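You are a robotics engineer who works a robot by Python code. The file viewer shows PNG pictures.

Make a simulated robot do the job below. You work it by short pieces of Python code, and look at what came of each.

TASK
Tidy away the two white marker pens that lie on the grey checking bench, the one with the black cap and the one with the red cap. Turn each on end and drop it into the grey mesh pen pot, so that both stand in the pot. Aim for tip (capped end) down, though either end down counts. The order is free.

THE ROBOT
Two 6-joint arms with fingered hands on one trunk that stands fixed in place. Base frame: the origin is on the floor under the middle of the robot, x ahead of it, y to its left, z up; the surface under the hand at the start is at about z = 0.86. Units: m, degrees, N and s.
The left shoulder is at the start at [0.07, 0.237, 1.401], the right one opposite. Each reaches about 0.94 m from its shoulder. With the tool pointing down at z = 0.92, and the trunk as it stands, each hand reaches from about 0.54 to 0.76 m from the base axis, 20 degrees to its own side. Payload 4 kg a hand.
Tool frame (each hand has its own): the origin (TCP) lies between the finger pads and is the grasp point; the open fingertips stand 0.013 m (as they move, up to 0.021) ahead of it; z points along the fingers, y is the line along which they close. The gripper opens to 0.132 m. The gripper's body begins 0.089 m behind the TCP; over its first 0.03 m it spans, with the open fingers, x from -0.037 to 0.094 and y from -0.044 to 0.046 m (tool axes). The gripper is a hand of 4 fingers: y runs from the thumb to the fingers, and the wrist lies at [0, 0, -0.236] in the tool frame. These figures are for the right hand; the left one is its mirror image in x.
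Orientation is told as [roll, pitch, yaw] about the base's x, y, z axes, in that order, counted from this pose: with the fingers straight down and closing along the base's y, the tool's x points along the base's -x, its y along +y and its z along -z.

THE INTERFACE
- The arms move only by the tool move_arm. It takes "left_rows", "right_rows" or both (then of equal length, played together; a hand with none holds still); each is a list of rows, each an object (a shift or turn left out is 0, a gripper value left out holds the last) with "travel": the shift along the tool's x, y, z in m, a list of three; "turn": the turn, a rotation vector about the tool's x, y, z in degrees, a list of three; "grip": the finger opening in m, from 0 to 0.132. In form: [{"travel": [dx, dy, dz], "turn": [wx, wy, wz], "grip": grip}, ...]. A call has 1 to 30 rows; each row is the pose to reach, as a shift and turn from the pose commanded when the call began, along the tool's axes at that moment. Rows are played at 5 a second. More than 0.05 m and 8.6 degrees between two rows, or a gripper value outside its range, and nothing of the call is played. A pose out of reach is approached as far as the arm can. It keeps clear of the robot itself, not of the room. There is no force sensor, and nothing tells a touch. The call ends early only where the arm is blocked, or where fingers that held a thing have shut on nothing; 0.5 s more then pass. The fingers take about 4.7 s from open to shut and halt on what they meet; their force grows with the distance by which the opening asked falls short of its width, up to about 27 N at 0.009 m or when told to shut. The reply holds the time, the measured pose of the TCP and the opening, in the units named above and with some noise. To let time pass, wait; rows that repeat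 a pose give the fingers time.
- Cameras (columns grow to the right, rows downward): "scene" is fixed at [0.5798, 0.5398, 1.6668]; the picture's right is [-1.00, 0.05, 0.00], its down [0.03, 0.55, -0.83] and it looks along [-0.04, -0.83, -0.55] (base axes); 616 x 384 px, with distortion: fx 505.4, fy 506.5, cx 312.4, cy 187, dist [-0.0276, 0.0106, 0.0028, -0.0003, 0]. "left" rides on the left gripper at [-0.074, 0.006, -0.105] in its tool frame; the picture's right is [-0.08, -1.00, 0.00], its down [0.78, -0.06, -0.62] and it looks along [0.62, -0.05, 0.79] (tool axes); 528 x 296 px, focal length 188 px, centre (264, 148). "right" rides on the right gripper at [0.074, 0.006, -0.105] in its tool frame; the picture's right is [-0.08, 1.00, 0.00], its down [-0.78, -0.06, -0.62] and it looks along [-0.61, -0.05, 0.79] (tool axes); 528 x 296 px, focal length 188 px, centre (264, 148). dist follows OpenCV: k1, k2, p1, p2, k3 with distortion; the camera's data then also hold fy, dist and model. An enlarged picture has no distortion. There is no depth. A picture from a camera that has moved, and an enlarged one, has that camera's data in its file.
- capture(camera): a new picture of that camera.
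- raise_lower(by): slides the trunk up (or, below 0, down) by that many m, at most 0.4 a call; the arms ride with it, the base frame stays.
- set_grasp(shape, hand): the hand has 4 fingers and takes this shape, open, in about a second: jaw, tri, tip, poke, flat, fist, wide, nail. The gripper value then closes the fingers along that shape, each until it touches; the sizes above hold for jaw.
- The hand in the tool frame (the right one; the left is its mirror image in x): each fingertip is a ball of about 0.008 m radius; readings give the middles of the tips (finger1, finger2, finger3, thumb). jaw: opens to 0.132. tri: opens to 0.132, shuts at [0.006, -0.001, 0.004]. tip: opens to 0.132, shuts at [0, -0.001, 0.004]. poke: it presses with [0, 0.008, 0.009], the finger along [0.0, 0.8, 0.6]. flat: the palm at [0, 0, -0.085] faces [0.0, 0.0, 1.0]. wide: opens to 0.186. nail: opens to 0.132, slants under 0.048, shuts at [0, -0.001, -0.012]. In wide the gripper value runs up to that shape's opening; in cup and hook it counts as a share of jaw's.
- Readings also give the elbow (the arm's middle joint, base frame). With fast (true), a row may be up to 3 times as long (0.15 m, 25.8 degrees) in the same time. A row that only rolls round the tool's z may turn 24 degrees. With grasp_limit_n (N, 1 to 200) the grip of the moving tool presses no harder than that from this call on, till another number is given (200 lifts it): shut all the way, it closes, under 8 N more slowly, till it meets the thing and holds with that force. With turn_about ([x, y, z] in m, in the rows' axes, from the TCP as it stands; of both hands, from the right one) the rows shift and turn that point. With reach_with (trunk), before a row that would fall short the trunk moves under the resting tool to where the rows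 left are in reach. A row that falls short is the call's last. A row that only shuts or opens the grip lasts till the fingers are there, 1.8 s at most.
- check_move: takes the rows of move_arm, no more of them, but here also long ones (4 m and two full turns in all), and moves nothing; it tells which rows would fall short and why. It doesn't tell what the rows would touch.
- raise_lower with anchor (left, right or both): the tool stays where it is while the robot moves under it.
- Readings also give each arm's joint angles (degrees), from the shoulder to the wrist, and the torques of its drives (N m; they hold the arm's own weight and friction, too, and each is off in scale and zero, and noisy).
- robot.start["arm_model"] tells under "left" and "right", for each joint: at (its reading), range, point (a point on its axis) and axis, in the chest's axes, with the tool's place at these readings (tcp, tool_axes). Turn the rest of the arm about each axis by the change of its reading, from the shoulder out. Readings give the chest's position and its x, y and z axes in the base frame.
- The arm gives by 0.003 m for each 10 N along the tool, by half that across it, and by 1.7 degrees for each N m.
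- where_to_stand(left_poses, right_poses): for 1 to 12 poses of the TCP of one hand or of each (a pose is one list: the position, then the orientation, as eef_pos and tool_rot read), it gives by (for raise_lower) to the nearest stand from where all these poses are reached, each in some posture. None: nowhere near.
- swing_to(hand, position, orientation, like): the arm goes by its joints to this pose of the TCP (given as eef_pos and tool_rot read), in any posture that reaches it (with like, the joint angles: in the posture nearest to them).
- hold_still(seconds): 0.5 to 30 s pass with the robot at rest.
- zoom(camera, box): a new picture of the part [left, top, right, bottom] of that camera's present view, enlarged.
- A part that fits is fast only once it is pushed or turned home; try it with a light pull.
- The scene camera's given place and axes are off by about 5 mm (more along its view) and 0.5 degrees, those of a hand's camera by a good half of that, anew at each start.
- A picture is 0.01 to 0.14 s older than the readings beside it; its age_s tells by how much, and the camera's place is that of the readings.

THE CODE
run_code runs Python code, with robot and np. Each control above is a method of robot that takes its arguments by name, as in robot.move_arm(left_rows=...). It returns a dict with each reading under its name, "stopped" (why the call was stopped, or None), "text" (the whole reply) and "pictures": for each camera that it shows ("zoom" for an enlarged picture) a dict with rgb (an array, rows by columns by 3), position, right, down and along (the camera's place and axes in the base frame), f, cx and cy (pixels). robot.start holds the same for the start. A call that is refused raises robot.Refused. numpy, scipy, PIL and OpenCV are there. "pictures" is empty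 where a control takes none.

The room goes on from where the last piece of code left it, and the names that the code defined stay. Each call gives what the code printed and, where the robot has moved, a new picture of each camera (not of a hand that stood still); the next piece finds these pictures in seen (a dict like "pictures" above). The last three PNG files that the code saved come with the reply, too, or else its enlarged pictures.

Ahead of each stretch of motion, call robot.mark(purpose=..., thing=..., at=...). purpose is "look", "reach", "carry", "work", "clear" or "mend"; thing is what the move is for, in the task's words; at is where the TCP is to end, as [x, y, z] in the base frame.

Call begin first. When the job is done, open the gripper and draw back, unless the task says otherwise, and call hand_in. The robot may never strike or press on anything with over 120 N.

Request:
begin()

```text
The code runs in /workdir/runs/start0.
time_s: 0.0
left_eef_pos: [0.6982, 0.2372, 0.9687]
left_tool_rot: [0.0, 0.0, 0.0]
left_width: 0.1321
left_shape: jaw
left_fingertips: [[-0.0236, 0.0746, 0.0049], [-0.0005, 0.0735, 0.0049], [0.0225, 0.0746, 0.0049], [0.0003, -0.0763, 0.004]]
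left_joint angles: [47.8, 0.0, 0.0, 51.2, 0.0, -98.9, 90.0]
left_joint torques: [21.72, 1.04, 0.25, 8.08, -0.12, 0.13, 0.29]
left_elbow: [0.3575, 0.2366, 1.1848]
right_eef_pos: [0.4349, -0.5385, 1.2562]
right_tool_rot: [-0.1, 0.2, -0.1]
right_width: 0.132
right_shape: jaw
right_fingertips: [[0.0228, 0.0741, 0.005], [0.0002, 0.0743, 0.0053], [-0.0225, 0.0745, 0.0048], [-0.0006, -0.0747, 0.0042]]
right_joint angles: [5.0, 101.1, 0.0, 103.7, -78.0, 92.2, 103.4]
right_joint torques: [8.35, 17.76, 0.43, -1.23, -0.16, 0.02, -0.04]
right_elbow: [0.0948, -0.5885, 1.4719]
trunk travel left (down, up): [-0.884, 0.056]
chest position: [0.0011, 0.0002, 1.4013]
chest axes: [[1.0, 0.0, -0.0003], [0.0, 1.0, 0.0001], [0.0003, -0.0001, 1.0]]
at 0 s; pictures: scene, right, left
```

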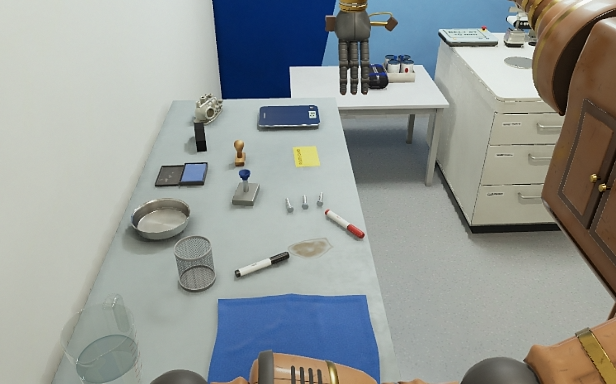

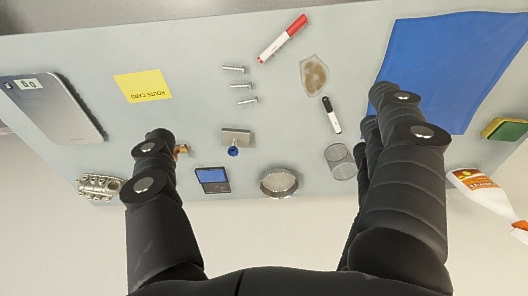

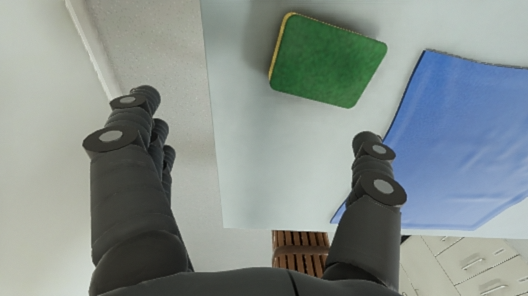

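```python
import json
from PIL import Image
S=robot.start
for k,v in S.items():
    if k not in('pictures','text'): print(k,v)
for c,p in S['pictures'].items():
    print(c,{k:v for k,v in p.items() if k!='rgb'})
z1=robot.zoom(camera='scene',box=[160,190,380,327])
z2=robot.zoom(camera='right',box=[220,0,400,200])
for z in (z1,z2):
    p=z['pictures']['zoom']; print({k:v for k,v in p.items() if k!='rgb'},p['rgb'].shape)
```

```text
stopped None
time_s 0.0
left_eef_pos [0.6982, 0.2372, 0.9687]
left_tool_rot [0.0, 0.0, 0.0]
left_width 0.1321
left_shape jaw
left_fingertips [[-0.0236, 0.0746, 0.0049], [-0.0005, 0.0735, 0.0049], [0.0225, 0.0746, 0.0049], [0.0003, -0.0763, 0.004]]
left_joint angles [47.8, 0.0, 0.0, 51.2, 0.0, -98.9, 90.0]
left_joint torques [21.72, 1.04, 0.25, 8.08, -0.12, 0.13, 0.29]
left_elbow [0.3575, 0.2366, 1.1848]
right_eef_pos [0.4349, -0.5385, 1.2562]
right_tool_rot [-0.1, 0.2, -0.1]
right_width 0.132
right_shape jaw
right_fingertips [[0.0228, 0.0741, 0.005], [0.0002, 0.0743, 0.0053], [-0.0225, 0.0745, 0.0048], [-0.0006, -0.0747, 0.0042]]
right_joint angles [5.0, 101.1, 0.0, 103.7, -78.0, 92.2, 103.4]
right_joint torques [8.35, 17.76, 0.43, -1.23, -0.16, 0.02, -0.04]
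right_elbow [0.0948, -0.5885, 1.4719]
trunk travel left (down, up) [-0.884, 0.056]
chest position [0.0011, 0.0002, 1.4013]
chest axes [[1.0, 0.0, -0.0003], [0.0, 1.0, 0.0001], [0.0003, -0.0001, 1.0]]
arm_model {'left': {'at': [47.76, 0.0, 0.0, 51.17, -0.02, -98.93, 89.98], 'range': [[-66.0, 170.0], [-23.0, 147.0], [0.0, 0.0], [2.0, 144.0], [-164.0, 164.0], [-115.0, 115.0], [-172.0, 172.0]], 'point': [[0.0695, 0.1639, 0.0003], [0.0695, 0.2368, 0.0003], [0.1492, 0.2368, -0.072], [0.356, 0.2368, -0.2174], [0.4688, 0.2368, -0.2313], [0.6983, 0.2368, -0.1952], [0.6983, 0.2368, -0.2502]], 'axis': [[0.0, -1.0, 0.0001], [0.672, 0.0001, 0.7405], [0.0, 0.0, 0.0], [0.0, -1.0, 0.0001], [-0.9878, 0.0, -0.1554], [0.0, -1.0, -0.0002], [-0.0003, -0.0002, 1.0]], 'slides': [False, False, False, False, False, False, False], 'tcp': [0.6983, 0.2368, -0.4316], 'tool_axes': [[-1.0, 0.0004, -0.0003], [0.0004, 1.0, 0.0002], [0.0003, 0.0002, -1.0]]}, 'right': {'at': [5.02, 101.14, 0.0, 103.66, -78.01, 92.23, 103.4], 'range': [[-66.0, 170.0], [-23.0, 147.0], [0.0, 0.0], [2.0, 144.0], [-164.0, 164.0], [-115.0, 115.0], [-172.0, 172.0]], 'point': [[0.0695, -0.1637, 0.0003], [0.0695, -0.2366, 0.0003], [0.0677, -0.3421, 0.021], [0.0946, -0.5882, 0.0721], [0.2077, -0.5927, 0.0829], [0.4335, -0.5389, 0.0922], [0.4335, -0.5389, 0.0372]], 'axis': [[0.0, -1.0, 0.0001], [-0.9961, 0.0, -0.0878], [0.0, 0.0, 0.0], [-0.0861, 0.1933, 0.9773], [0.972, 0.2317, 0.0398], [-0.2319, 0.9727, -0.0003], [0.001, -0.0001, -1.0]], 'slides': [False, False, False, False, False, False, False], 'tcp': [0.4337, -0.5389, -0.1442], 'tool_axes': [[-1.0, -0.0001, -0.001], [-0.0001, 1.0, -0.0001], [0.001, -0.0001, -1.0]]}}
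scene {'position': array([0.5798, 0.5398, 1.6668]), 'right': array([-0.9989,  0.0473,  0.    ]), 'down': array([ 0.0262,  0.5533, -0.8326]), 'along': array([-0.0394, -0.8316, -0.5539]), 'f': 505.4, 'cx': 312.4, 'cy': 187.0, 'fy': 506.5, 'dist': array([-0.0276,  0.0106,  0.0028, -0.0003,  0.    ]), 'model': 'radial', 'age_s': 0.073}
right {'position': array([ 0.3596, -0.5341,  1.3623]), 'right': array([7.67e-02, 9.97e-01, 1.00e-04]), 'down': array([ 0.7859, -0.0606,  0.6155]), 'along': array([ 0.6136, -0.0471, -0.7882]), 'f': 188.3, 'cx': 264.0, 'cy': 148.0, 'age_s': 0.104}
left {'position': array([0.7737, 0.2442, 1.0752]), 'right': array([ 7.65e-02, -9.97e-01, -2.00e-04]), 'down': array([-0.7857, -0.0604,  0.6156]), 'along': array([-0.6139, -0.047 , -0.788 ]), 'f': 188.3, 'cx': 264.0, 'cy': 148.0, 'age_s': 0.092}
{'position': array([0.5798, 0.5398, 1.6668]), 'right': array([-0.9989,  0.0473,  0.    ]), 'down': array([ 0.0262,  0.5533, -0.8326]), 'along': array([-0.0394, -0.8316, -0.5539]), 'f': 1411.7, 'cx': 426.8, 'cy': -6.9, 'age_s': 0.073} (385, 616, 3)
{'position': array([ 0.3596, -0.5341,  1.3623]), 'right': array([7.67e-02, 9.97e-01, 1.00e-04]), 'down': array([ 0.7859, -0.0606,  0.6155]), 'along': array([ 0.6136, -0.0471, -0.7882]), 'f': 278.7, 'cx': 195.9, 'cy': 219.0, 'age_s': 0.104} (296, 528, 3)
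at 0 s; pictures: 002_zoom.png, 003_zoom.png
```

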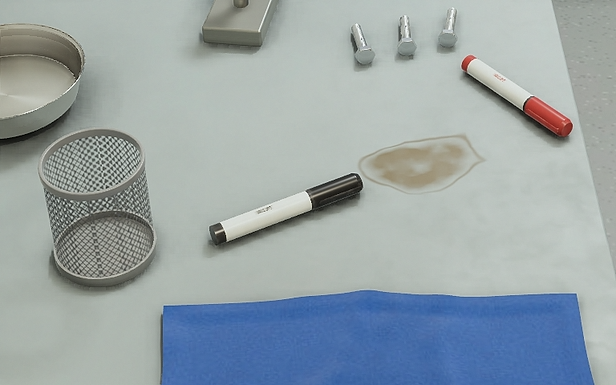

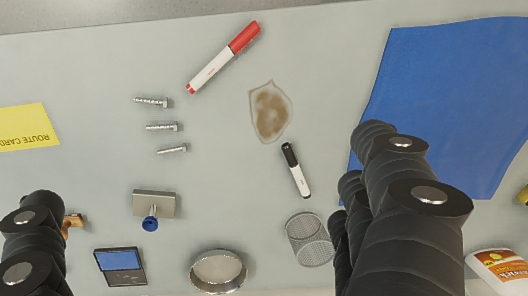

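```python
def Z(cam,box):
    return robot.zoom(camera=cam,box=box)['pictures']['zoom']
sB=Z('scene',[210,232,313,296]); sR=Z('scene',[293,190,396,254]); sP=Z('scene',[140,228,252,298])
rB=Z('right',[287,90,375,140]); rR=Z('right',[230,8,337,68]); rP=Z('right',[296,137,384,187])
def stack(ps,name):
    W=max(p['rgb'].shape[1] for p in ps)
    im=np.zeros((max(p['rgb'].shape[0] for p in ps),sum(p['rgb'].shape[1] for p in ps),3),np.uint8)
    x=0
    for p in ps:
        h,w,_=p['rgb'].shape; im[:h,x:x+w]=p['rgb']; x+=w
    Image.fromarray(im).save(name)
stack([sB,rB],'B.png');stack([sR,rR],'R.png');stack([sP,rP],'P.png')
for p in (sB,rB,sR,rR,sP,rP): print(p['rgb'].shape,p['f'],p['cx'],p['cy'])
```

```text
(385, 616, 3) 3020.9 612.5 -266.8
(296, 528, 3) 1114.9 -132.6 343.4
(385, 616, 3) 3020.9 115.6 -16.1
(296, 528, 3) 929.1 167.8 690.7
(385, 616, 3) 2769.5 947.0 -223.1
(296, 528, 3) 1114.9 -185.9 65.1
at 0 s; pictures: B.png, R.png, P.png
```

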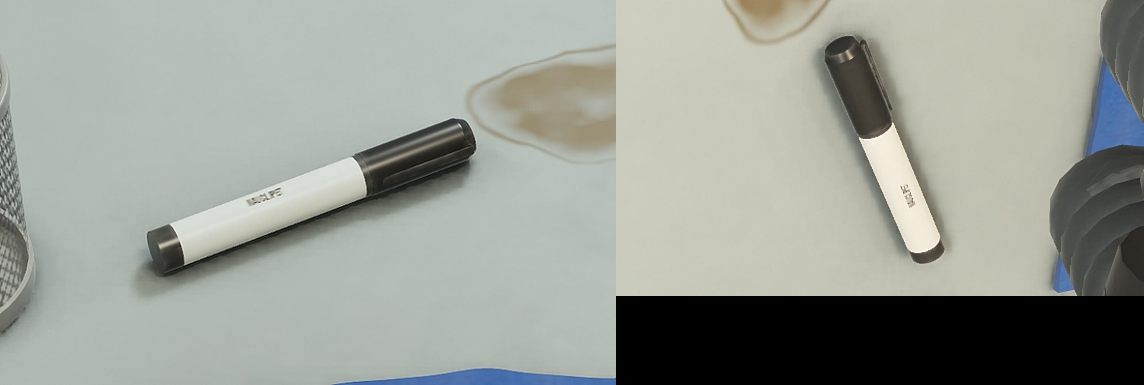

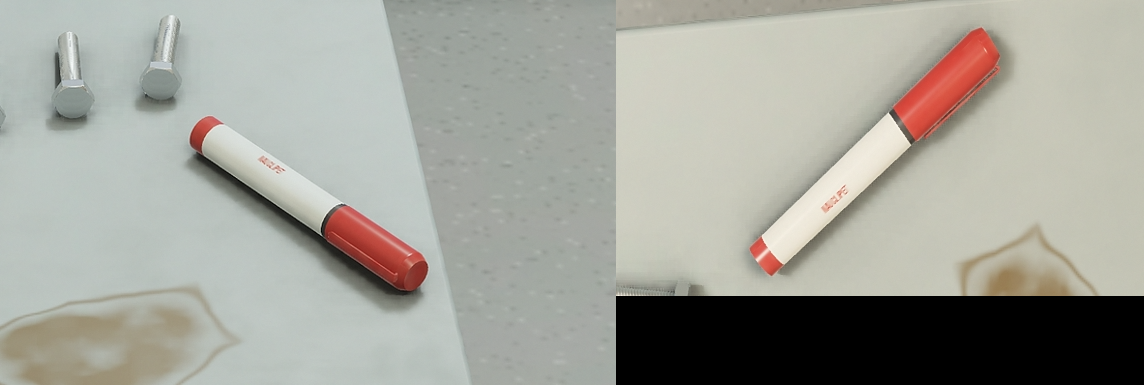

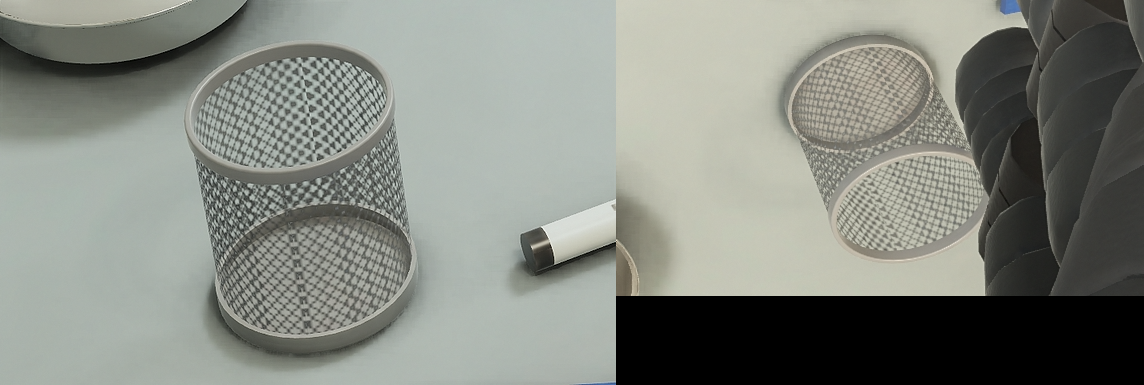

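```python
np.set_printoptions(precision=4,suppress=True,linewidth=160)
def ray(p,u,v):
    d=p['along']+p['right']*(u-p['cx'])/p['f']+p['down']*(v-p['cy'])/p.get('fy',p['f'])
    return np.array(p['position']),d/np.linalg.norm(d)
def onz(p,u,v,z):
    o,d=ray(p,u,v); return o+d*(z-o[2])/d[2]
def tri(*rs):
    A=np.zeros((3,3));b=np.zeros(3)
    for o,d in rs:
        M=np.eye(3)-np.outer(d,d);A+=M;b+=M@o
    x=np.linalg.solve(A,b)
    return x,[round(float(np.linalg.norm(np.cross(x-o,d))),4) for o,d in rs]
def proj(p,X):
    d=np.array(X)-p['position']; z=d@p['along']
    return np.stack([p['cx']+p['f']*(d@p['right'])/z,p['cy']+p.get('fy',p['f'])*(d@p['down'])/z],-1)
pts={'Btail':(sB,(156,252),rB,(929-616,256)),'Bcap':(sB,(470,139),rB,(840-616,46)),'Bjoin':(sB,(360,177),rB,(877-616,128)),
'Rtail':(sR,(201,131),rR,(762-616,262)),'Rcap':(sR,(416,275),rR,(989-616,42)),'Rjoin':(sR,(335,222),rR,(902-616,127)),
'rim':(sP,(290,107),rP,(910-616,207)),'bot':(sP,(317,272),rP,(861-616,94))}
for k,(a,ua,b,ub) in pts.items():
    x,e=tri(ray(a,*ua),ray(b,*ub)); print(k,x,e,onz(a,*ua,0.869),onz(b,*ub,0.869))
```

```text
Btail [ 0.7123 -0.3202  0.8594] [0.0021, 0.0021] [ 0.7127 -0.3116  0.869 ] [ 0.7032 -0.3241  0.869 ]
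Bcap [ 0.5904 -0.3819  0.857 ] [0.0033, 0.0033] [ 0.5933 -0.3704  0.869 ] [ 0.5816 -0.3849  0.869 ]
Bjoin [ 0.6342 -0.3589  0.8591] [0.0031, 0.0031] [ 0.6364 -0.3501  0.869 ] [ 0.6254 -0.3619  0.869 ]
Rtail [ 0.4836 -0.5558  0.8537] [0.0059, 0.0059] [ 0.4907 -0.5383  0.869 ] [ 0.4742 -0.5537  0.869 ]
Rcap [ 0.3998 -0.446   0.8574] [0.0064, 0.0064] [ 0.4084 -0.4334  0.869 ] [ 0.3927 -0.4469  0.869 ]
Rjoin [ 0.4298 -0.4847  0.8561] [0.0065, 0.0065] [ 0.4383 -0.4705  0.869 ] [ 0.4218 -0.4846  0.869 ]
rim [ 0.7994 -0.3149  0.9466] [0.0019, 0.0019] [ 0.8249 -0.4091  0.869 ] [ 0.8785 -0.2739  0.869 ]
bot [ 0.7984 -0.314   0.8568] [0.0035, 0.0035] [ 0.7984 -0.3042  0.869 ] [ 0.7835 -0.319   0.869 ]
at 0 s; pictures: none, as the robot has not moved
```

```python
from scipy.spatial.transform import Rotation as Rot
from scipy.optimize import least_squares
import cv2
R0=np.diag([-1.,1,-1])
def Rof(rpy): return Rot.from_euler('xyz',rpy,degrees=True).as_matrix()@R0
def rpyof(R): return Rot.from_matrix(R@R0.T).as_euler('xyz',degrees=True)
sH=Z('scene',[270,0,430,100]); sH2=Z('scene',[303,45,406,109])
Rr=Rof(S['right_tool_rot']); pr=np.array(S['right_eef_pos'])
tips=pr+np.array(S['right_fingertips'])@Rr.T
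im=sH2['rgb'].copy()
for t in tips:
    uv=proj(sH2,t); r=0.008*sH2['f']/((t-sH2['position'])@sH2['along']); print(uv,r)
    cv2.circle(im,tuple(int(round(a)) for a in uv),int(r),(255,0,0),1)
stack([sH,{'rgb':im}],'H.png')
M=S['arm_model']['right']
def fk(q,chest=np.array(S['chest position']),allp=False):
    R=np.eye(3);t=np.zeros(3);P=[]
    for i in range(7):
        ax=np.array(M['axis'][i]);p=np.array(M['point'][i])
        P.append(R@p+t+chest)
        if np.linalg.norm(ax)<.5: continue
        Ri=Rot.from_rotvec(ax/np.linalg.norm(ax)*np.radians(q[i]-M['at'][i])).as_matrix()
        t=t+R@(p-Ri@p);R=R@Ri
    pos=R@np.array(M['tcp'])+t+chest; Rt=R@np.array(M['tool_axes']).T
    return (pos,Rt,P) if allp else (pos,Rt)
lo=np.array([r[0] for r in M['range']]);hi=np.array([r[1] for r in M['range']]);idx=[0,1,3,4,5,6]
def ik(pos,R,q0,chest=np.array(S['chest position'])):
    def f(x):
        q=np.zeros(7);q[idx]=x;p,Rt=fk(q,chest)
        return np.r_[p-pos,0.3*Rot.from_matrix(Rt@R.T).as_rotvec()]
    s=least_squares(f,np.clip(np.array(q0,float)[idx],lo[idx]+.01,hi[idx]-.01),bounds=(lo[idx],hi[idx]))
    q=np.zeros(7);q[idx]=s.x;return q,np.linalg.norm(s.fun)
def allik(pos,R,n=40):
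    out=[];rng=np.random.default_rng(0)
    for i in range(n):
        q,e=ik(np.array(pos),R,rng.uniform(lo,hi))
        if e<1e-3 and not any(np.abs(q-o).max()<2 for o in out): out.append(q)
    return sorted(out,key=lambda q:(round(q[1]),q[4]))
for name,p,rpy in [('red',[.455,-.52,.875],[0,0,-52]),('redpre',[.455,-.52,.97],[0,0,-52]),('black',[.677,-.338,.875],[0,0,27]),('blackpre',[.677,-.338,.97],[0,0,27]),('pot0',[.8,-.315,1.0],[0,-75,0]),('pot30',[.8,-.315,1.0],[0,-75,30]),('pot30hi',[.8,-.315,1.08],[0,-75,30])]:
    print(name)
    for q in allik(p,Rof(rpy)): print('  ',q.round(0),fk(q,allp=True)[2][3])
```

```text
[392.5765 248.3088] 22.45585960294873
[329.4397 250.6518] 22.47291360939143
[266.0063 250.8858] 22.499411153972762
[282.1185 101.8068] 20.155761645874122
red
   [   3.   42.    0.   85. -138.   89.  139.] [ 0.1157 -0.4784  1.1393]
   [  3.  42.   0.  85.  42. -89. -41.] [ 0.1155 -0.4785  1.1393]
redpre
   [   3.   53.    0.   96. -127.   96.  147.] [ 0.1125 -0.5225  1.1876]
   [  3.  53.   0.  96.  53. -96. -33.] [ 0.1124 -0.5227  1.1878]
   [-57. 127.   0.  96. -61.  30. 151.] [ 0.2681 -0.5225  1.4941]
   [-57. 127.   0.  96. 119. -30. -29.] [ 0.2681 -0.5225  1.4941]
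black
   [  45.    9.    0.   40.    6.  -85. -124.] [ 0.3424 -0.2932  1.1729]
blackpre
   [  44.   10.    0.   57.    8. -101. -123.] [ 0.338  -0.3003  1.1696]
pot0
   [  22.    9.    0.   70. -161.   17.   79.] [ 0.2301 -0.292   1.084 ]
   [  22.    9.    0.   70.   19.  -17. -101.] [ 0.2301 -0.292   1.084 ]
pot30
   [ 32.  19.   0.  50. -89.  42.   7.] [ 0.2751 -0.3515  1.129 ]
pot30hi
   [  30.   21.    0.   66. -101.   44.   27.] [ 0.2651 -0.3672  1.1287]
   [  30.   21.    0.   66.   79.  -44. -153.] [ 0.265  -0.3672  1.1287]
at 0 s; pictures: H.png
```

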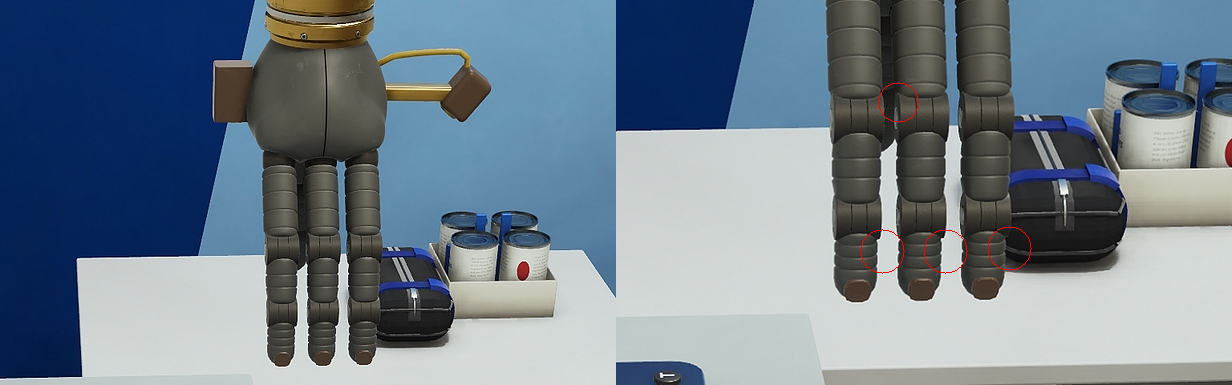

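```python
def adj(p,d):
    # d: rotation (rad) and shift in the camera's own axes
    A=np.stack([p['right'],p['down'],p['along']],1); A2=A@Rot.from_rotvec(d[:3]).as_matrix()
    q=dict(p); q['right'],q['down'],q['along']=A2.T; q['position']=p['position']+A@d[3:]; return q
obs=[]
for k,(a,ua,b,ub) in pts.items():
    w=4 if k in('rim','bot') else 2
    obs+= [(k,'s',a,ua,w),(k,'r',b,ub,w)]
fixed=[(tips[0],'s',sH2,(369,277),3),(tips[1],'s',sH2,(304,278),3),(tips[2],'s',sH2,(240,279),3),(tips[3],'s',sH2,(257,131),4)]
def BA(obs,fixed,level=None):
    names=sorted({o[0] for o in obs})
    X0=[tri(*[ray(o[2],*o[3]) for o in obs if o[0]==n])[0] for n in names]
    def f(x):
        D={'s':x[:6],'r':x[6:12]};X=dict(zip(names,x[12:].reshape(-1,3)));r=[]
        r+=list(x[:6]/np.array([.007]*3+[.004,.004,.008]));r+=list(x[6:12]/np.array([.004]*3+[.002,.002,.004]))
        for n,c,p,uv,w in obs: r+=list((proj(adj(p,D[c]),X[n])-uv)/w)
        for P,c,p,uv,w in fixed: r+=list((proj(adj(p,D[c]),P)-uv)/w)
        for g in level or []:
            zs=np.array([X[n][2] for n in g]); r+=list((zs-zs.mean())/.001)
        return np.array(r)
    s=least_squares(f,np.r_[np.zeros(12),np.ravel(X0)])
    C=np.sqrt(np.diag(np.linalg.inv(s.jac.T@s.jac)))
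    print('cost',s.cost,len(s.fun)-len(s.x),'scene',s.x[:6],'right',s.x[6:12])
    X=dict(zip(names,s.x[12:].reshape(-1,3)))
    for n,c in zip(names,C[12:].reshape(-1,3)): print(n,X[n],c)
    return X,s.x[:6],s.x[6:12]
X,dS,dR=BA(obs,fixed,[['Btail','Bcap','Bjoin','Rtail','Rcap','Rjoin']])
print('len',np.linalg.norm(X['Btail']-X['Bcap']),np.linalg.norm(X['Rtail']-X['Rcap']))
def showswing(qa,qb):
    for s in np.linspace(0,1,9):
        p,R,P=fk(np.array(qa)*(1-s)+np.array(qb)*s,allp=True); print(round(s,2),p,'z',R[:,2],'x',R[:,0],'wrist',P[5])
showswing(M['at'],[3,53,0,96,-127,96,147])
showswing([30,21,0,66,-101,44,27],[44,10,0,57,8,-101,-123])
```

```text
cost 5.072820611161097 22 scene [ 0.0063  0.0084 -0.0003 -0.0003 -0.0024 -0.0021] right [-0.0023  0.0009 -0.0022 -0.0002  0.001   0.0028]
Bcap [ 0.5837 -0.3853  0.8693] [0.0021 0.0028 0.0035]
Bjoin [ 0.6271 -0.363   0.8701] [0.0023 0.0029 0.0035]
Btail [ 0.7044 -0.3247  0.8698] [0.0027 0.003  0.0035]
Rcap [ 0.396  -0.448   0.8698] [0.0019 0.0026 0.0034]
Rjoin [ 0.4254 -0.4856  0.8699] [0.0018 0.0027 0.0035]
Rtail [ 0.4779 -0.5544  0.8699] [0.0018 0.003  0.0035]
bot [ 0.79   -0.3186  0.8674] [0.0034 0.0036 0.0043]
rim [ 0.7908 -0.3197  0.9556] [0.0032 0.0034 0.0035]
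len 0.13507614122143108 0.1342770869455975
0.0 [ 0.4348 -0.5387  1.2571] z [ 0.001  -0.0001 -1.    ] x [-1.     -0.0001 -0.001 ] wrist [ 0.4346 -0.5387  1.4935]
0.12 [ 0.4419 -0.5489  1.2242] z [ 0.0151  0.     -0.9999] x [-0.9941  0.1078 -0.015 ] wrist [ 0.4384 -0.5489  1.4606]
0.25 [ 0.448  -0.5559  1.1898] z [ 0.0258 -0.0002 -0.9997] x [-0.9758  0.2171 -0.0253] wrist [ 0.442  -0.5558  1.4261]
0.38 [ 0.453  -0.5594  1.1542] z [ 0.033  -0.0008 -0.9995] x [-0.9449  0.326  -0.0315] wrist [ 0.4452 -0.5592  1.3905]
0.5 [ 0.4567 -0.5593  1.1178] z [ 0.0365 -0.0016 -0.9993] x [-0.9012  0.4321 -0.0336] wrist [ 0.4481 -0.5589  1.354 ]
0.62 [ 0.4591 -0.5554  1.081 ] z [ 0.036  -0.0027 -0.9993] x [-0.8452  0.5336 -0.0319] wrist [ 0.4506 -0.5548  1.3172]
0.75 [ 0.4602 -0.5477  1.0442] z [ 0.0316 -0.0039 -0.9995] x [-0.7776  0.6282 -0.027 ] wrist [ 0.4527 -0.5468  1.2804]
0.88 [ 0.4599 -0.536   1.0078] z [ 0.0233 -0.0051 -0.9997] x [-0.6995  0.7143 -0.02  ] wrist [ 0.4544 -0.5348  1.2441]
1.0 [ 0.4582 -0.5204  0.9724] z [ 0.0113 -0.0063 -0.9999] x [-0.6125  0.7904 -0.0119] wrist [ 0.4556 -0.519   1.2088]
0.0 [ 0.8005 -0.3094  1.0842] z [ 0.8378  0.4883 -0.2443] x [-0.2126 -0.1203 -0.9697] wrist [ 0.6025 -0.4249  1.1419]
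0.12 [ 0.8389 -0.3468  1.1522] z [0.9574 0.2884 0.0174] x [ 0.0559 -0.1258 -0.9905] wrist [ 0.6126 -0.4151  1.1481]
0.25 [ 0.8564 -0.4056  1.1894] z [ 0.9893 -0.0037  0.1459] x [ 0.1427 -0.1861 -0.9721] wrist [ 0.6225 -0.4048  1.1548]
0.38 [ 0.8562 -0.4659  1.1862] z [ 0.9472 -0.3039  0.1019] x [ 0.0316 -0.228  -0.9732] wrist [ 0.6323 -0.3941  1.1621]
0.5 [ 0.842  -0.5067  1.1462] z [ 0.8466 -0.5228 -0.1002] x [-0.2286 -0.1871 -0.9554] wrist [ 0.6418 -0.3831  1.1699]
0.62 [ 0.8163 -0.5124  1.0842] z [ 0.6982 -0.595  -0.398 ] x [-0.5488 -0.088  -0.8313] wrist [ 0.6512 -0.3717  1.1782]
0.75 [ 0.7802 -0.4784  1.0213] z [ 0.5072 -0.501  -0.7012] x [-0.8241 -0.0438 -0.5648] wrist [ 0.6602 -0.36    1.1871]
0.88 [ 0.7341 -0.4126  0.9786] z [ 0.2752 -0.2738 -0.9216] x [-0.9572 -0.1675 -0.2361] wrist [ 0.669  -0.3479  1.1965]
1.0 [ 0.6792 -0.3329  0.97  ] z [ 0.0074  0.0109 -0.9999] x [-0.8862 -0.4631 -0.0116] wrist [ 0.6774 -0.3355  1.2064]
at 0 s; pictures: none, as the robot has not moved
```

```python
def unit(v): return np.array(v)/np.linalg.norm(v)
def grasp_of(tail,cap,s=0.040):
    d=unit((cap-tail)*[1,1,0]); return tail+s*d, np.degrees(np.arctan2(-d[1],-d[0]))
def rep(r):
    for k in ('stopped','time_s','right_eef_pos','right_tool_rot','right_width','right_fingertips','right_joint angles','right_joint torques','chest position'): print(k,r.get(k))
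gR,yR=grasp_of(X['Rtail'],X['Rcap']); print(gR,yR)
pre=[float(gR[0]),float(gR[1]),1.0]
q,e=ik(np.array(pre),Rof([0,0,yR]),[3,53,0,96,-127,96,147]); print(q,e)
robot.mark(purpose='reach',thing='marker pen with the red cap',at=[float(gR[0]),float(gR[1]),0.877])
r=robot.swing_to(hand='right',position=pre,orientation=[0,0,float(yR)],like=[float(a) for a in q]); rep(r); print(r['text'][:300])
```

```text
[ 0.4535 -0.5227  0.8699] -52.38455617327512
[   2.9375   57.1568    0.       98.1812 -122.2102   97.3601  149.3091] 1.4212359029901469e-13
stopped None
time_s 2.8
right_eef_pos [0.454, -0.5222, 0.9997]
right_tool_rot [0.1, 0.0, -52.2]
right_width 0.132
right_fingertips [[0.0228, 0.0741, 0.005], [0.0002, 0.0743, 0.0053], [-0.0225, 0.0745, 0.0048], [-0.0006, -0.0747, 0.0042]]
right_joint angles [3.1, 56.9, 0.0, 98.1, -122.4, 97.4, 149.1]
right_joint torques [10.09, 15.41, -0.15, 3.66, -0.27, 0.1, -0.03]
chest position [0.0009, 0.0001, 1.4017]
time_s: 2.8
left_eef_pos: [0.6979, 0.2372, 0.9688]
left_tool_rot: [0.0, 0.0, 0.0]
left_width: 0.1321
left_shape: jaw
left_fingertips: [[-0.0236, 0.0746, 0.0049], [-0.0005, 0.0735, 0.0049], [0.0225, 0.0746, 0.0049], [0.0003, -0.0763, 0.004]]
left_joint angles: [47.7, 0.0, 0.0, 51.1, 0.0, -98.9, 90.0]
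at 3 s; pictures: scene, right
```

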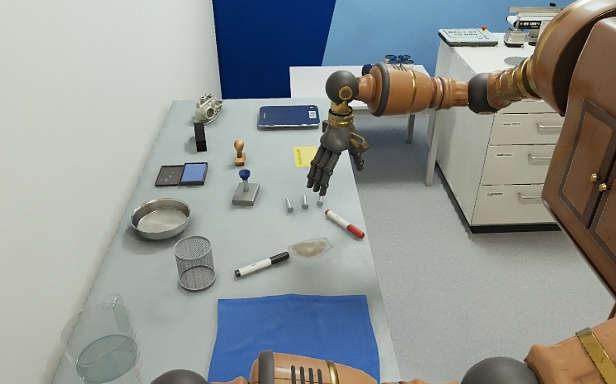

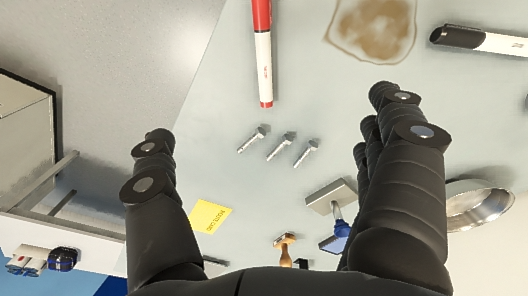

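```python
r2R=Z('right',[160,0,374,120]); r2B=Z('right',[410,5,528,71]); sH3=Z('scene',[280,140,383,204])
def over(p,d,P,rad=None):
    im=p['rgb'].copy(); q=adj(p,d)
    for x in P:
        uv=proj(q,x); rr=3 if rad is None else rad*q['f']/((x-q['position'])@q['along'])
        print(uv)
        cv2.circle(im,tuple(int(round(a)) for a in uv),int(round(rr)),(0,255,0),1)
    return {'rgb':im}
tips2=np.array(r['right_eef_pos'])+np.array(r['right_fingertips'])@Rof(r['right_tool_rot']).T
stack([over(r2R,dR,[X['Rtail'],X['Rjoin']]),over(r2B,dR,[X['Bcap'],X['Bjoin']])],'a.png')
stack([over(sH3,dS,tips2,0.008)],'b.png')
```

```text
[264.2462 260.5524]
[251.9978  74.4648]
[120.8403 127.6021]
[310.9317 152.889 ]
[253.7734 319.3933]
[216.1479 296.4647]
[179.2402 272.3275]
[474.165  170.3472]
at 3 s; pictures: a.png, b.png
```

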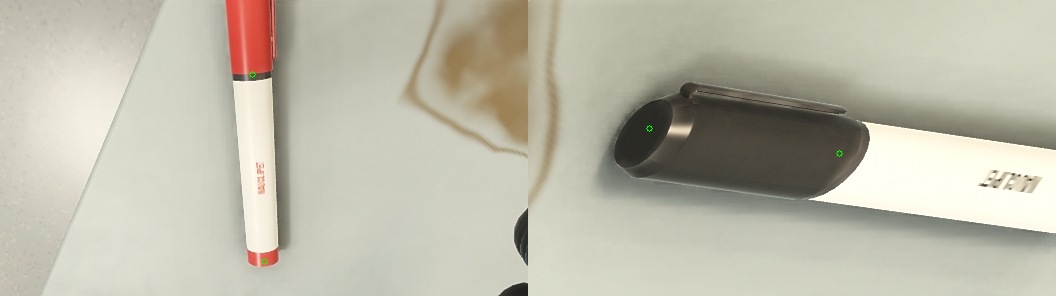

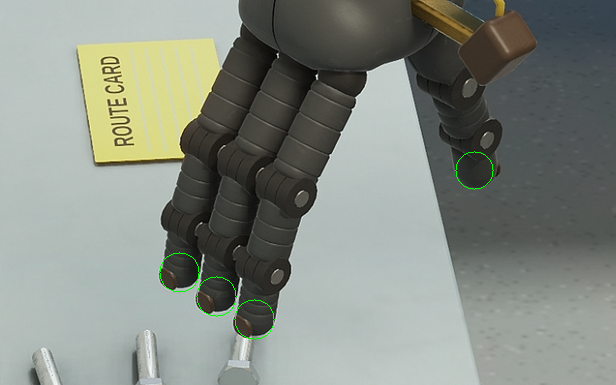

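```python
obs+=[('Rtail','r',r2R,(263.5,259),1.5),('Rjoin','r',r2R,(252.5,80),1.5),('Bcap','r',r2B,(114,133),4),('Bjoin','r',r2B,(307,160),4)]
fixed+=[(tips2[0],'s',sH3,(254,315),3),(tips2[1],'s',sH3,(216,293),3),(tips2[2],'s',sH3,(179,269),3),(tips2[3],'s',sH3,(474,168),3)]
X,dS,dR=BA(obs,fixed,[['Btail','Bcap','Bjoin','Rtail','Rcap','Rjoin']])
gR,yR=grasp_of(X['Rtail'],X['Rcap']); print(gR,yR)
pa=adj(r2R,dR); print('dia',np.linalg.norm(onz(pa,234,90,.87)-onz(pa,272,90,.87)))
cmdP=np.array(pre); cmdR=Rof([0,0,-52.38455617327512])
def rows_of(poses,grips=None):
    rows=[]
    for i,(p,R) in enumerate(poses):
        row={'travel':[float(a) for a in cmdR.T@(np.array(p)-cmdP)],'turn':[float(a) for a in Rot.from_matrix(cmdR.T@R).as_rotvec(degrees=True)]}
        if grips is not None and grips[i] is not None: row['grip']=float(grips[i])
        rows.append(row)
    return rows
def play(poses,grips=None,**kw):
    global cmdP,cmdR
    r=robot.move_arm(right_rows=rows_of(poses,grips),**kw)
    cmdP,cmdR=np.array(poses[-1][0]),poses[-1][1]; rep(r); return r
def ease(s): return s*s*(3-2*s)
def slerp(Ra,Rb,s): return Ra@Rot.from_rotvec(s*Rot.from_matrix(Ra.T@Rb).as_rotvec()).as_matrix()
def line(p,R,n):
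    return [(cmdP+(np.array(p)-cmdP)*ease(s),slerp(cmdR,R,ease(s))) for s in np.arange(1,n+1)/n]
r=play(line([gR[0],gR[1],0.900],Rof([0,0,yR]),16),[0.036]*16)
```

```text
cost 7.540441453474784 38 scene [ 0.0052  0.0085 -0.0008 -0.0007 -0.0026 -0.0065] right [-0.0029  0.0001 -0.0037 -0.0009  0.0003  0.0021]
Bcap [ 0.584  -0.3858  0.8665] [0.001  0.0013 0.0015]
Bjoin [ 0.6279 -0.3631  0.8676] [0.0011 0.0014 0.0015]
Btail [ 0.7054 -0.3248  0.867 ] [0.0013 0.0017 0.0017]
Rcap [ 0.3953 -0.4489  0.867 ] [0.0009 0.0013 0.0015]
Rjoin [ 0.4252 -0.4872  0.8669] [0.0008 0.0012 0.0015]
Rtail [ 0.4774 -0.5554  0.867 ] [0.0008 0.0013 0.0015]
bot [ 0.7915 -0.3186  0.8647] [0.002  0.0025 0.0028]
rim [ 0.7922 -0.3196  0.9534] [0.0019 0.0024 0.0024]
[ 0.453  -0.5237  0.867 ] -52.38239008921679
dia 0.016594485918588198
stopped None
time_s 6.2
right_eef_pos [0.4508, -0.5236, 0.9001]
right_tool_rot [0.1, 0.0, -52.1]
right_width 0.0369
right_fingertips [[0.0238, 0.0255, 0.0055], [0.0005, 0.026, 0.005], [-0.0244, 0.0257, 0.0049], [-0.0007, -0.0281, 0.0041]]
right_joint angles [2.2, 45.7, 0.0, 88.2, -134.3, 90.8, 140.9]
right_joint torques [9.53, 13.69, -0.38, 5.53, -0.28, -0.07, 0.03]
chest position [0.0011, 0.0002, 1.4017]
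at 6 s; pictures: scene, right
```

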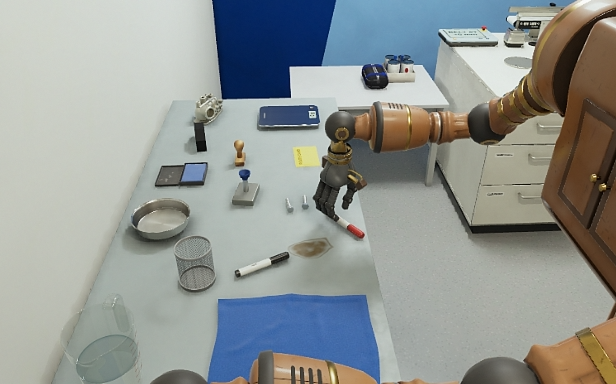

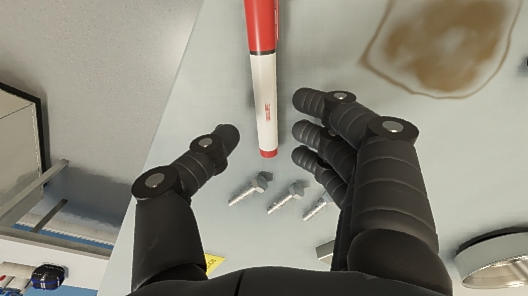

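```python
zz=robot.zoom(camera='right',box=[150,40,380,170]); r3R=zz['pictures']['zoom']; print(zz.keys())
sH4=Z('scene',[285,180,388,244])
def tipsof(r): return np.array(r['right_eef_pos'])+np.array(r['right_fingertips'])@Rof(r['right_tool_rot']).T
tips3=tipsof(r)
stack([over(r3R,dR,[X['Rtail'],X['Rjoin']]),over(r3R,dR,tips3,0.008)],'a.png')
stack([over(sH4,dS,tips3,0.008)],'b.png')
Image.open('a.png').resize((2112,592),Image.LANCZOS).save('a.png')
for p in (seen['right'],r3R): print(p['position'], cmdR.T@(p['position']-cmdP))
print(Rof(S['right_tool_rot']).T@(rR['position']-S['right_eef_pos']), cmdR.T@(r2R['position']-np.array(pre)))
print(fk(r['right_joint angles'])[0])
```

```text
dict_keys(['stopped', 'text', '2.28 times; it has an f, cx and cy of its own', 'pictures'])
[269.1359 258.9621]
[252.1587  31.7448]
[344.7047 133.1851]
[343.2769 207.6237]
[339.3572 270.3123]
[164.6473 223.7224]
[313.6132 229.3663]
[275.8628 204.3465]
[237.7996 178.2779]
[363.6965 154.4959]
[ 0.4119 -0.4602  1.004 ] [ 0.0754  0.0062 -0.104 ]
[ 0.4119 -0.4602  1.004 ] [ 0.0754  0.0062 -0.104 ]
[ 0.0757  0.0041 -0.1058] [ 0.0741  0.0044 -0.1052]
[ 0.4536 -0.5229  0.9002]
at 6 s; pictures: b.png
```

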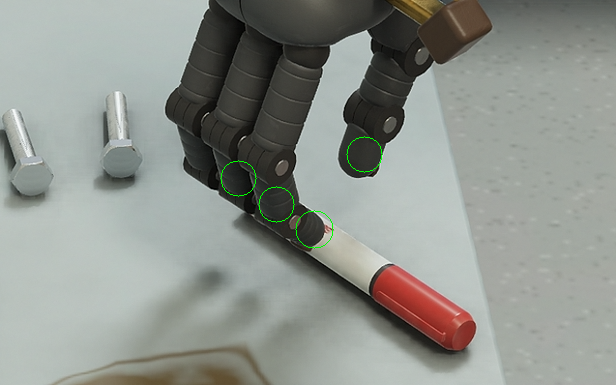

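View /workdir/runs/start0/a.png

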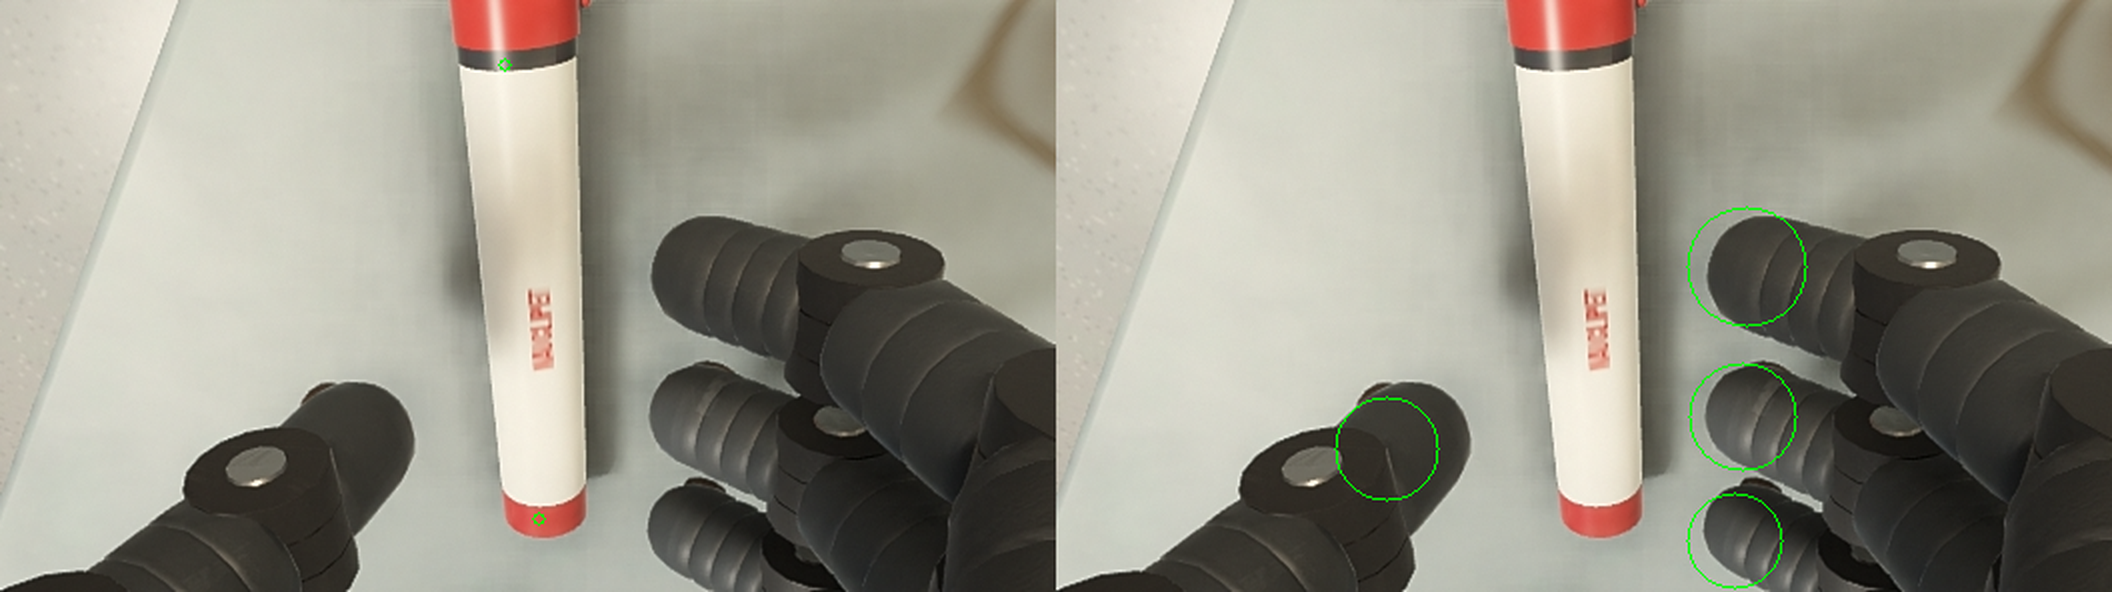

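```python
from scipy.ndimage import map_coordinates
def edge(p,a,b,ch=1):
    a=np.array(a,float);b=np.array(b,float);t=np.linspace(0,1,200);P=a+np.outer(t,b-a)
    v=map_coordinates(p['rgb'][...,ch].astype(float),[P[:,1],P[:,0]],order=1)
    m=(v[:20].mean()+v[-20:].mean())/2; i=np.where(np.diff(np.sign(v-m))!=0)[0]; return P[i[len(i)//2]]
e2=[edge(r2R,(252,77),(252,86)),edge(r2R,(263,248),(263,259))]
e3=[edge(r3R,(259,30),(259,41)),edge(r3R,(272,247),(272,259))]
print(e2,e3)
for z in np.arange(.870,.884,.002):
    out=[]
    for d in (dR,np.zeros(6)):
        A=[onz(adj(r2R,d),*e,z) for e in e2];B=[onz(adj(r3R,d),*e,z) for e in e3]
        out+=[np.linalg.norm(A[0]-A[1]),np.linalg.norm(B[0]-B[1])]
    print(round(z,3),np.array(out)*1000)
for i in (0,1): print(tri(ray(adj(r2R,dR),*e2[i]),ray(adj(r3R,dR),*e3[i])))
for e in e3: print(cmdR.T@(onz(adj(r3R,dR),*e,.876)-cmdP))
tips3=cmdP+np.array(r['right_fingertips'])@cmdR.T
stack([over(r3R,dR,tips3,0.008),over(sH4,dS,tips3,0.008)],'c.png')
```

```text
[array([252.    ,  80.3467]), array([263.    , 252.4774])] [array([259.    ,  34.4221]), array([272.   , 252.608])]
0.87 [79.661  79.9584 80.0515 80.6443]
0.872 [78.9792 78.7512 79.3708 79.4406]
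0.874 [78.2974 77.5441 78.6901 78.237 ]
0.876 [77.6155 76.3369 78.0094 77.0333]
0.878 [76.9337 75.1297 77.3287 75.8297]
0.88 [76.2519 73.9226 76.648  74.6261]
0.882 [75.5701 72.7154 75.9673 73.4224]
0.884 [74.8883 71.5083 75.2866 72.2188]
(array([ 0.4261, -0.4868,  0.8697]), [0.001, 0.001])
(array([ 0.4739, -0.5499,  0.8709]), [0.0009, 0.0009])
[0.047  0.0025 0.024 ]
[-0.0293  0.0016  0.024 ]
[350.9572 138.1072]
[348.4785 211.4539]
[343.6667 273.3086]
[170.8832 226.8253]
[308.0749 229.54  ]
[270.5774 204.4184]
[232.7923 178.2466]
[358.9517 154.6612]
at 6 s; pictures: c.png
```

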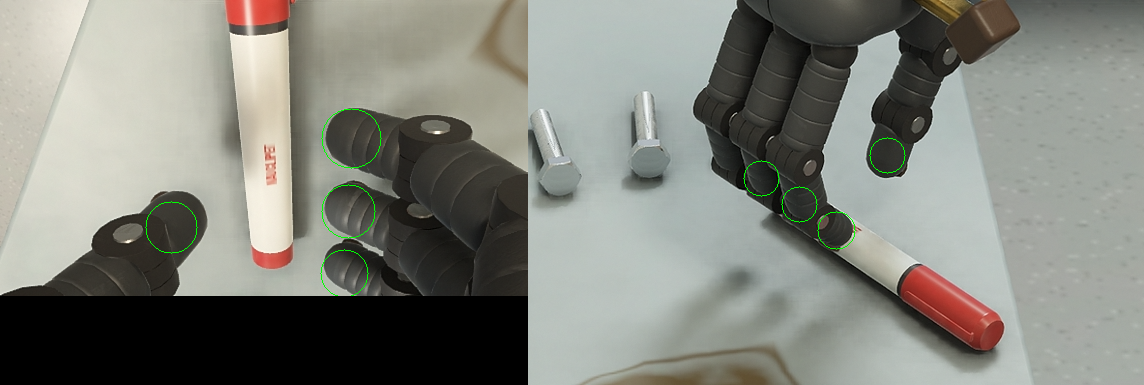

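```python
tgt=np.array([gR[0],gR[1],0.871])+cmdR[:,1]*0.002
ps=line(tgt,cmdR,5)
r=play(ps+[ps[-1]],[None]*5+[0.0],grasp_limit_n=8)
sH5=Z('scene',[285,180,388,244]); r4=Z('right',[150,20,380,150]); stack([sH5,r4],'d.png')
```

```text
stopped None
time_s 9.3
right_eef_pos [0.4535, -0.5223, 0.8741]
right_tool_rot [-0.4, -0.1, -52.3]
right_width 0.0134
right_fingertips [[0.0238, 0.0111, 0.0051], [0.0001, 0.0111, 0.0046], [-0.023, 0.0101, 0.0047], [0.0006, -0.0194, 0.0037]]
right_joint angles [3.2, 42.4, 0.0, 84.4, -138.0, 89.2, 138.4]
right_joint torques [6.89, 10.03, 0.68, 4.32, 0.54, -0.66, 0.0]
chest position [-0.0007, 0.0011, 1.4018]
at 9 s; pictures: scene, right, d.png
```

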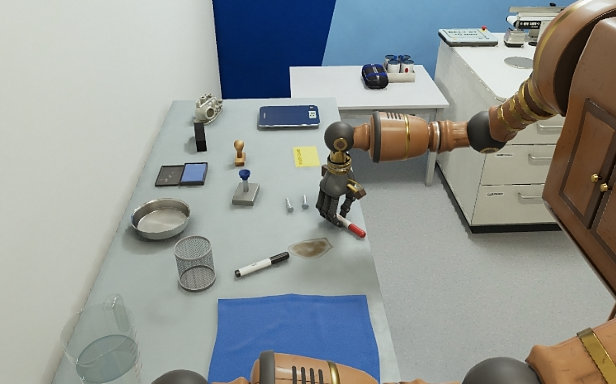

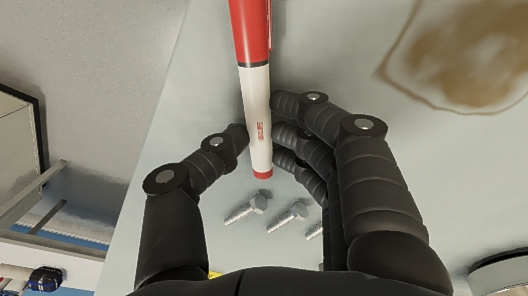

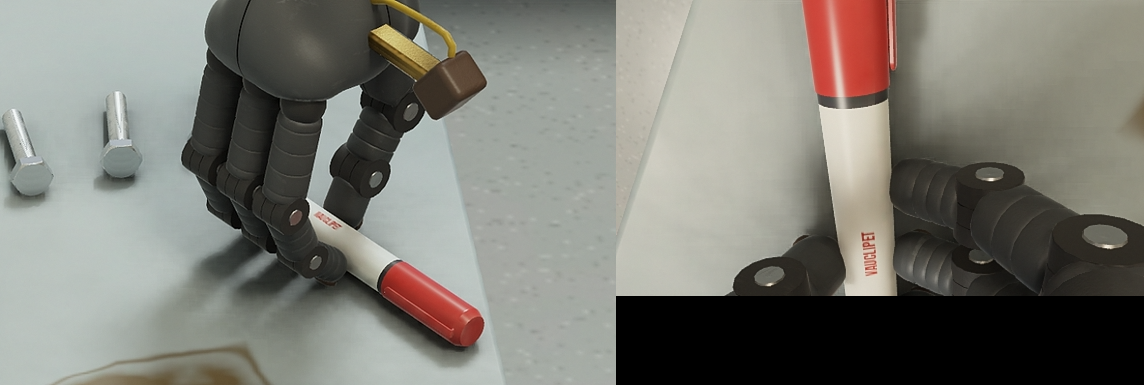

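```python
def circ(c,rad,n=60):
    a=np.linspace(0,2*np.pi,n,endpoint=False); return np.array(c)+rad*np.stack([np.cos(a),np.sin(a),0*a],1)
def drawc(p,d,cs):
    im=p['rgb'].copy()
    for c,rad in cs:
        for uv in proj(adj(p,d),circ(c,rad)): cv2.circle(im,tuple(int(round(a)) for a in uv),1,(255,0,0),-1)
    return {'rgb':im}
pot=np.array([0.792,-0.3193,0.954])
cs=[(pot,0.041),([pot[0],pot[1],0.858],0.041)]
stack([drawc(sP,dS,cs),drawc(rP,dR,cs)],'e.png')
for h in (5,10,15,20,30):
    for th in (-75,-82,-90):
        o=[]
        for z in (0.995,1.08):
            q,e=ik(np.array([.80,-.318,z]),Rof([0,th,h]),[25,12,0,65,-110,25,30]); o.append((q.round(0),round(e,4)))
        print(h,th,o)
```

```text
5 -75 [(array([  22.,   11.,    0.,   67., -138.,   17.,   57.]), np.float64(0.0)), (array([  23.,   13.,    0.,   81., -153.,   29.,   76.]), np.float64(0.0))]
5 -82 [(array([ 22.,  11.,   0.,  63., -99.,  10.,  18.]), np.float64(0.0)), (array([  21.,   13.,    0.,   78., -144.,   19.,   66.]), np.float64(0.0))]
5 -90 [(array([ 23.,  10.,   0.,  56., -36.,  15., -45.]), np.float64(0.0)), (array([  20.,   12.,    0.,   74., -106.,    9.,   28.]), np.float64(0.0))]
10 -75 [(array([  23.,   13.,    0.,   65., -121.,   21.,   41.]), np.float64(0.0)), (array([  23.,   15.,    0.,   79., -140.,   30.,   64.]), np.float64(0.0))]
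10 -82 [(array([ 23.,  13.,   0.,  61., -88.,  16.,   7.]), np.float64(0.0)), (array([  22.,   15.,    0.,   76., -126.,   21.,   50.]), np.float64(0.0))]
10 -90 [(array([ 24.,  12.,   0.,  53., -46.,  21., -35.]), np.float64(0.0)), (array([ 21.,  14.,   0.,  72., -90.,  15.,  14.]), np.float64(0.0))]
15 -75 [(array([  24.,   15.,    0.,   63., -108.,   25.,   29.]), np.float64(0.0)), (array([  24.,   17.,    0.,   76., -128.,   32.,   53.]), np.float64(0.0))]
15 -82 [(array([ 24.,  15.,   0.,  58., -81.,  23.,   2.]), np.float64(0.0)), (array([  23.,   17.,    0.,   74., -112.,   25.,   38.]), np.float64(0.0))]
15 -90 [(array([ 26.,  14.,   0.,  50., -50.,  27., -30.]), np.float64(0.0)), (array([ 23.,  16.,   0.,  69., -81.,  21.,   7.]), np.float64(0.0))]
20 -75 [(array([ 26.,  17.,   0.,  59., -99.,  30.,  19.]), np.float64(0.0)), (array([  26.,   19.,    0.,   73., -117.,   36.,   43.]), np.float64(0.0))]
20 -82 [(array([ 26.,  16.,   0.,  54., -77.,  29.,  -3.]), np.float64(0.0)), (array([  25.,   19.,    0.,   71., -101.,   30.,   28.]), np.float64(0.0))]
20 -90 [(array([ 28.,  15.,   0.,  45., -53.,  34., -27.]), np.float64(0.0)), (array([ 24.,  18.,   0.,  66., -76.,  27.,   2.]), np.float64(0.0))]
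30 -75 [(array([ 32.,  19.,   0.,  49., -88.,  42.,   5.]), np.float64(0.0)), (array([  30.,   22.,    0.,   65., -101.,   44.,   27.]), np.float64(0.0))]
30 -82 [(array([ 33.,  18.,   0.,  42., -72.,  43., -10.]), np.float64(0.0)), (array([ 29.,  21.,   0.,  62., -87.,  41.,  14.]), np.float64(0.0))]
30 -90 [(array([ 37.,  17.,   0.,  29., -56.,  50., -29.]), np.float64(0.0)), (array([ 30.,  20.,   0.,  56., -69.,  41.,  -4.]), np.float64(0.0))]
at 9 s; pictures: e.png
```

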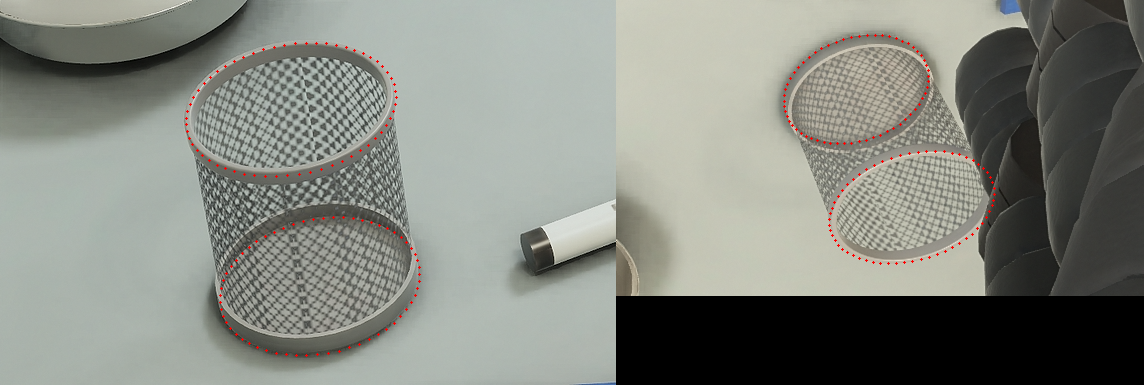

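```python
Rpot=Rof([0,-82,10]); hd=np.array([np.cos(np.radians(10)),np.sin(np.radians(10)),0])
robot.mark(purpose='carry',thing='marker pen with the red cap',at=[0.795,-0.315,0.997])
p0=cmdP.copy()
r=play([(p0+[0,0,dz],cmdR) for dz in (0.005,0.013,0.024,0.038,0.05)])
a=Z('scene',[285,165,388,229]); r5=Z('right',[150,0,380,190]); stack([a,r5],'d.png')
```

```text
stopped None
time_s 10.7
right_eef_pos [0.4543, -0.5218, 0.9215]
right_tool_rot [0.3, -0.1, -52.2]
right_width 0.0129
right_fingertips [[0.0238, 0.0111, 0.0051], [0.0001, 0.0111, 0.0046], [-0.023, 0.0101, 0.0047], [0.0001, -0.0192, 0.0028]]
right_joint angles [2.3, 47.8, 0.0, 90.8, -132.2, 92.6, 142.8]
right_joint torques [9.51, 14.67, -0.15, 4.81, -0.12, -0.06, -0.06]
chest position [0.0001, 0.0002, 1.4019]
at 11 s; pictures: scene, right, d.png
```

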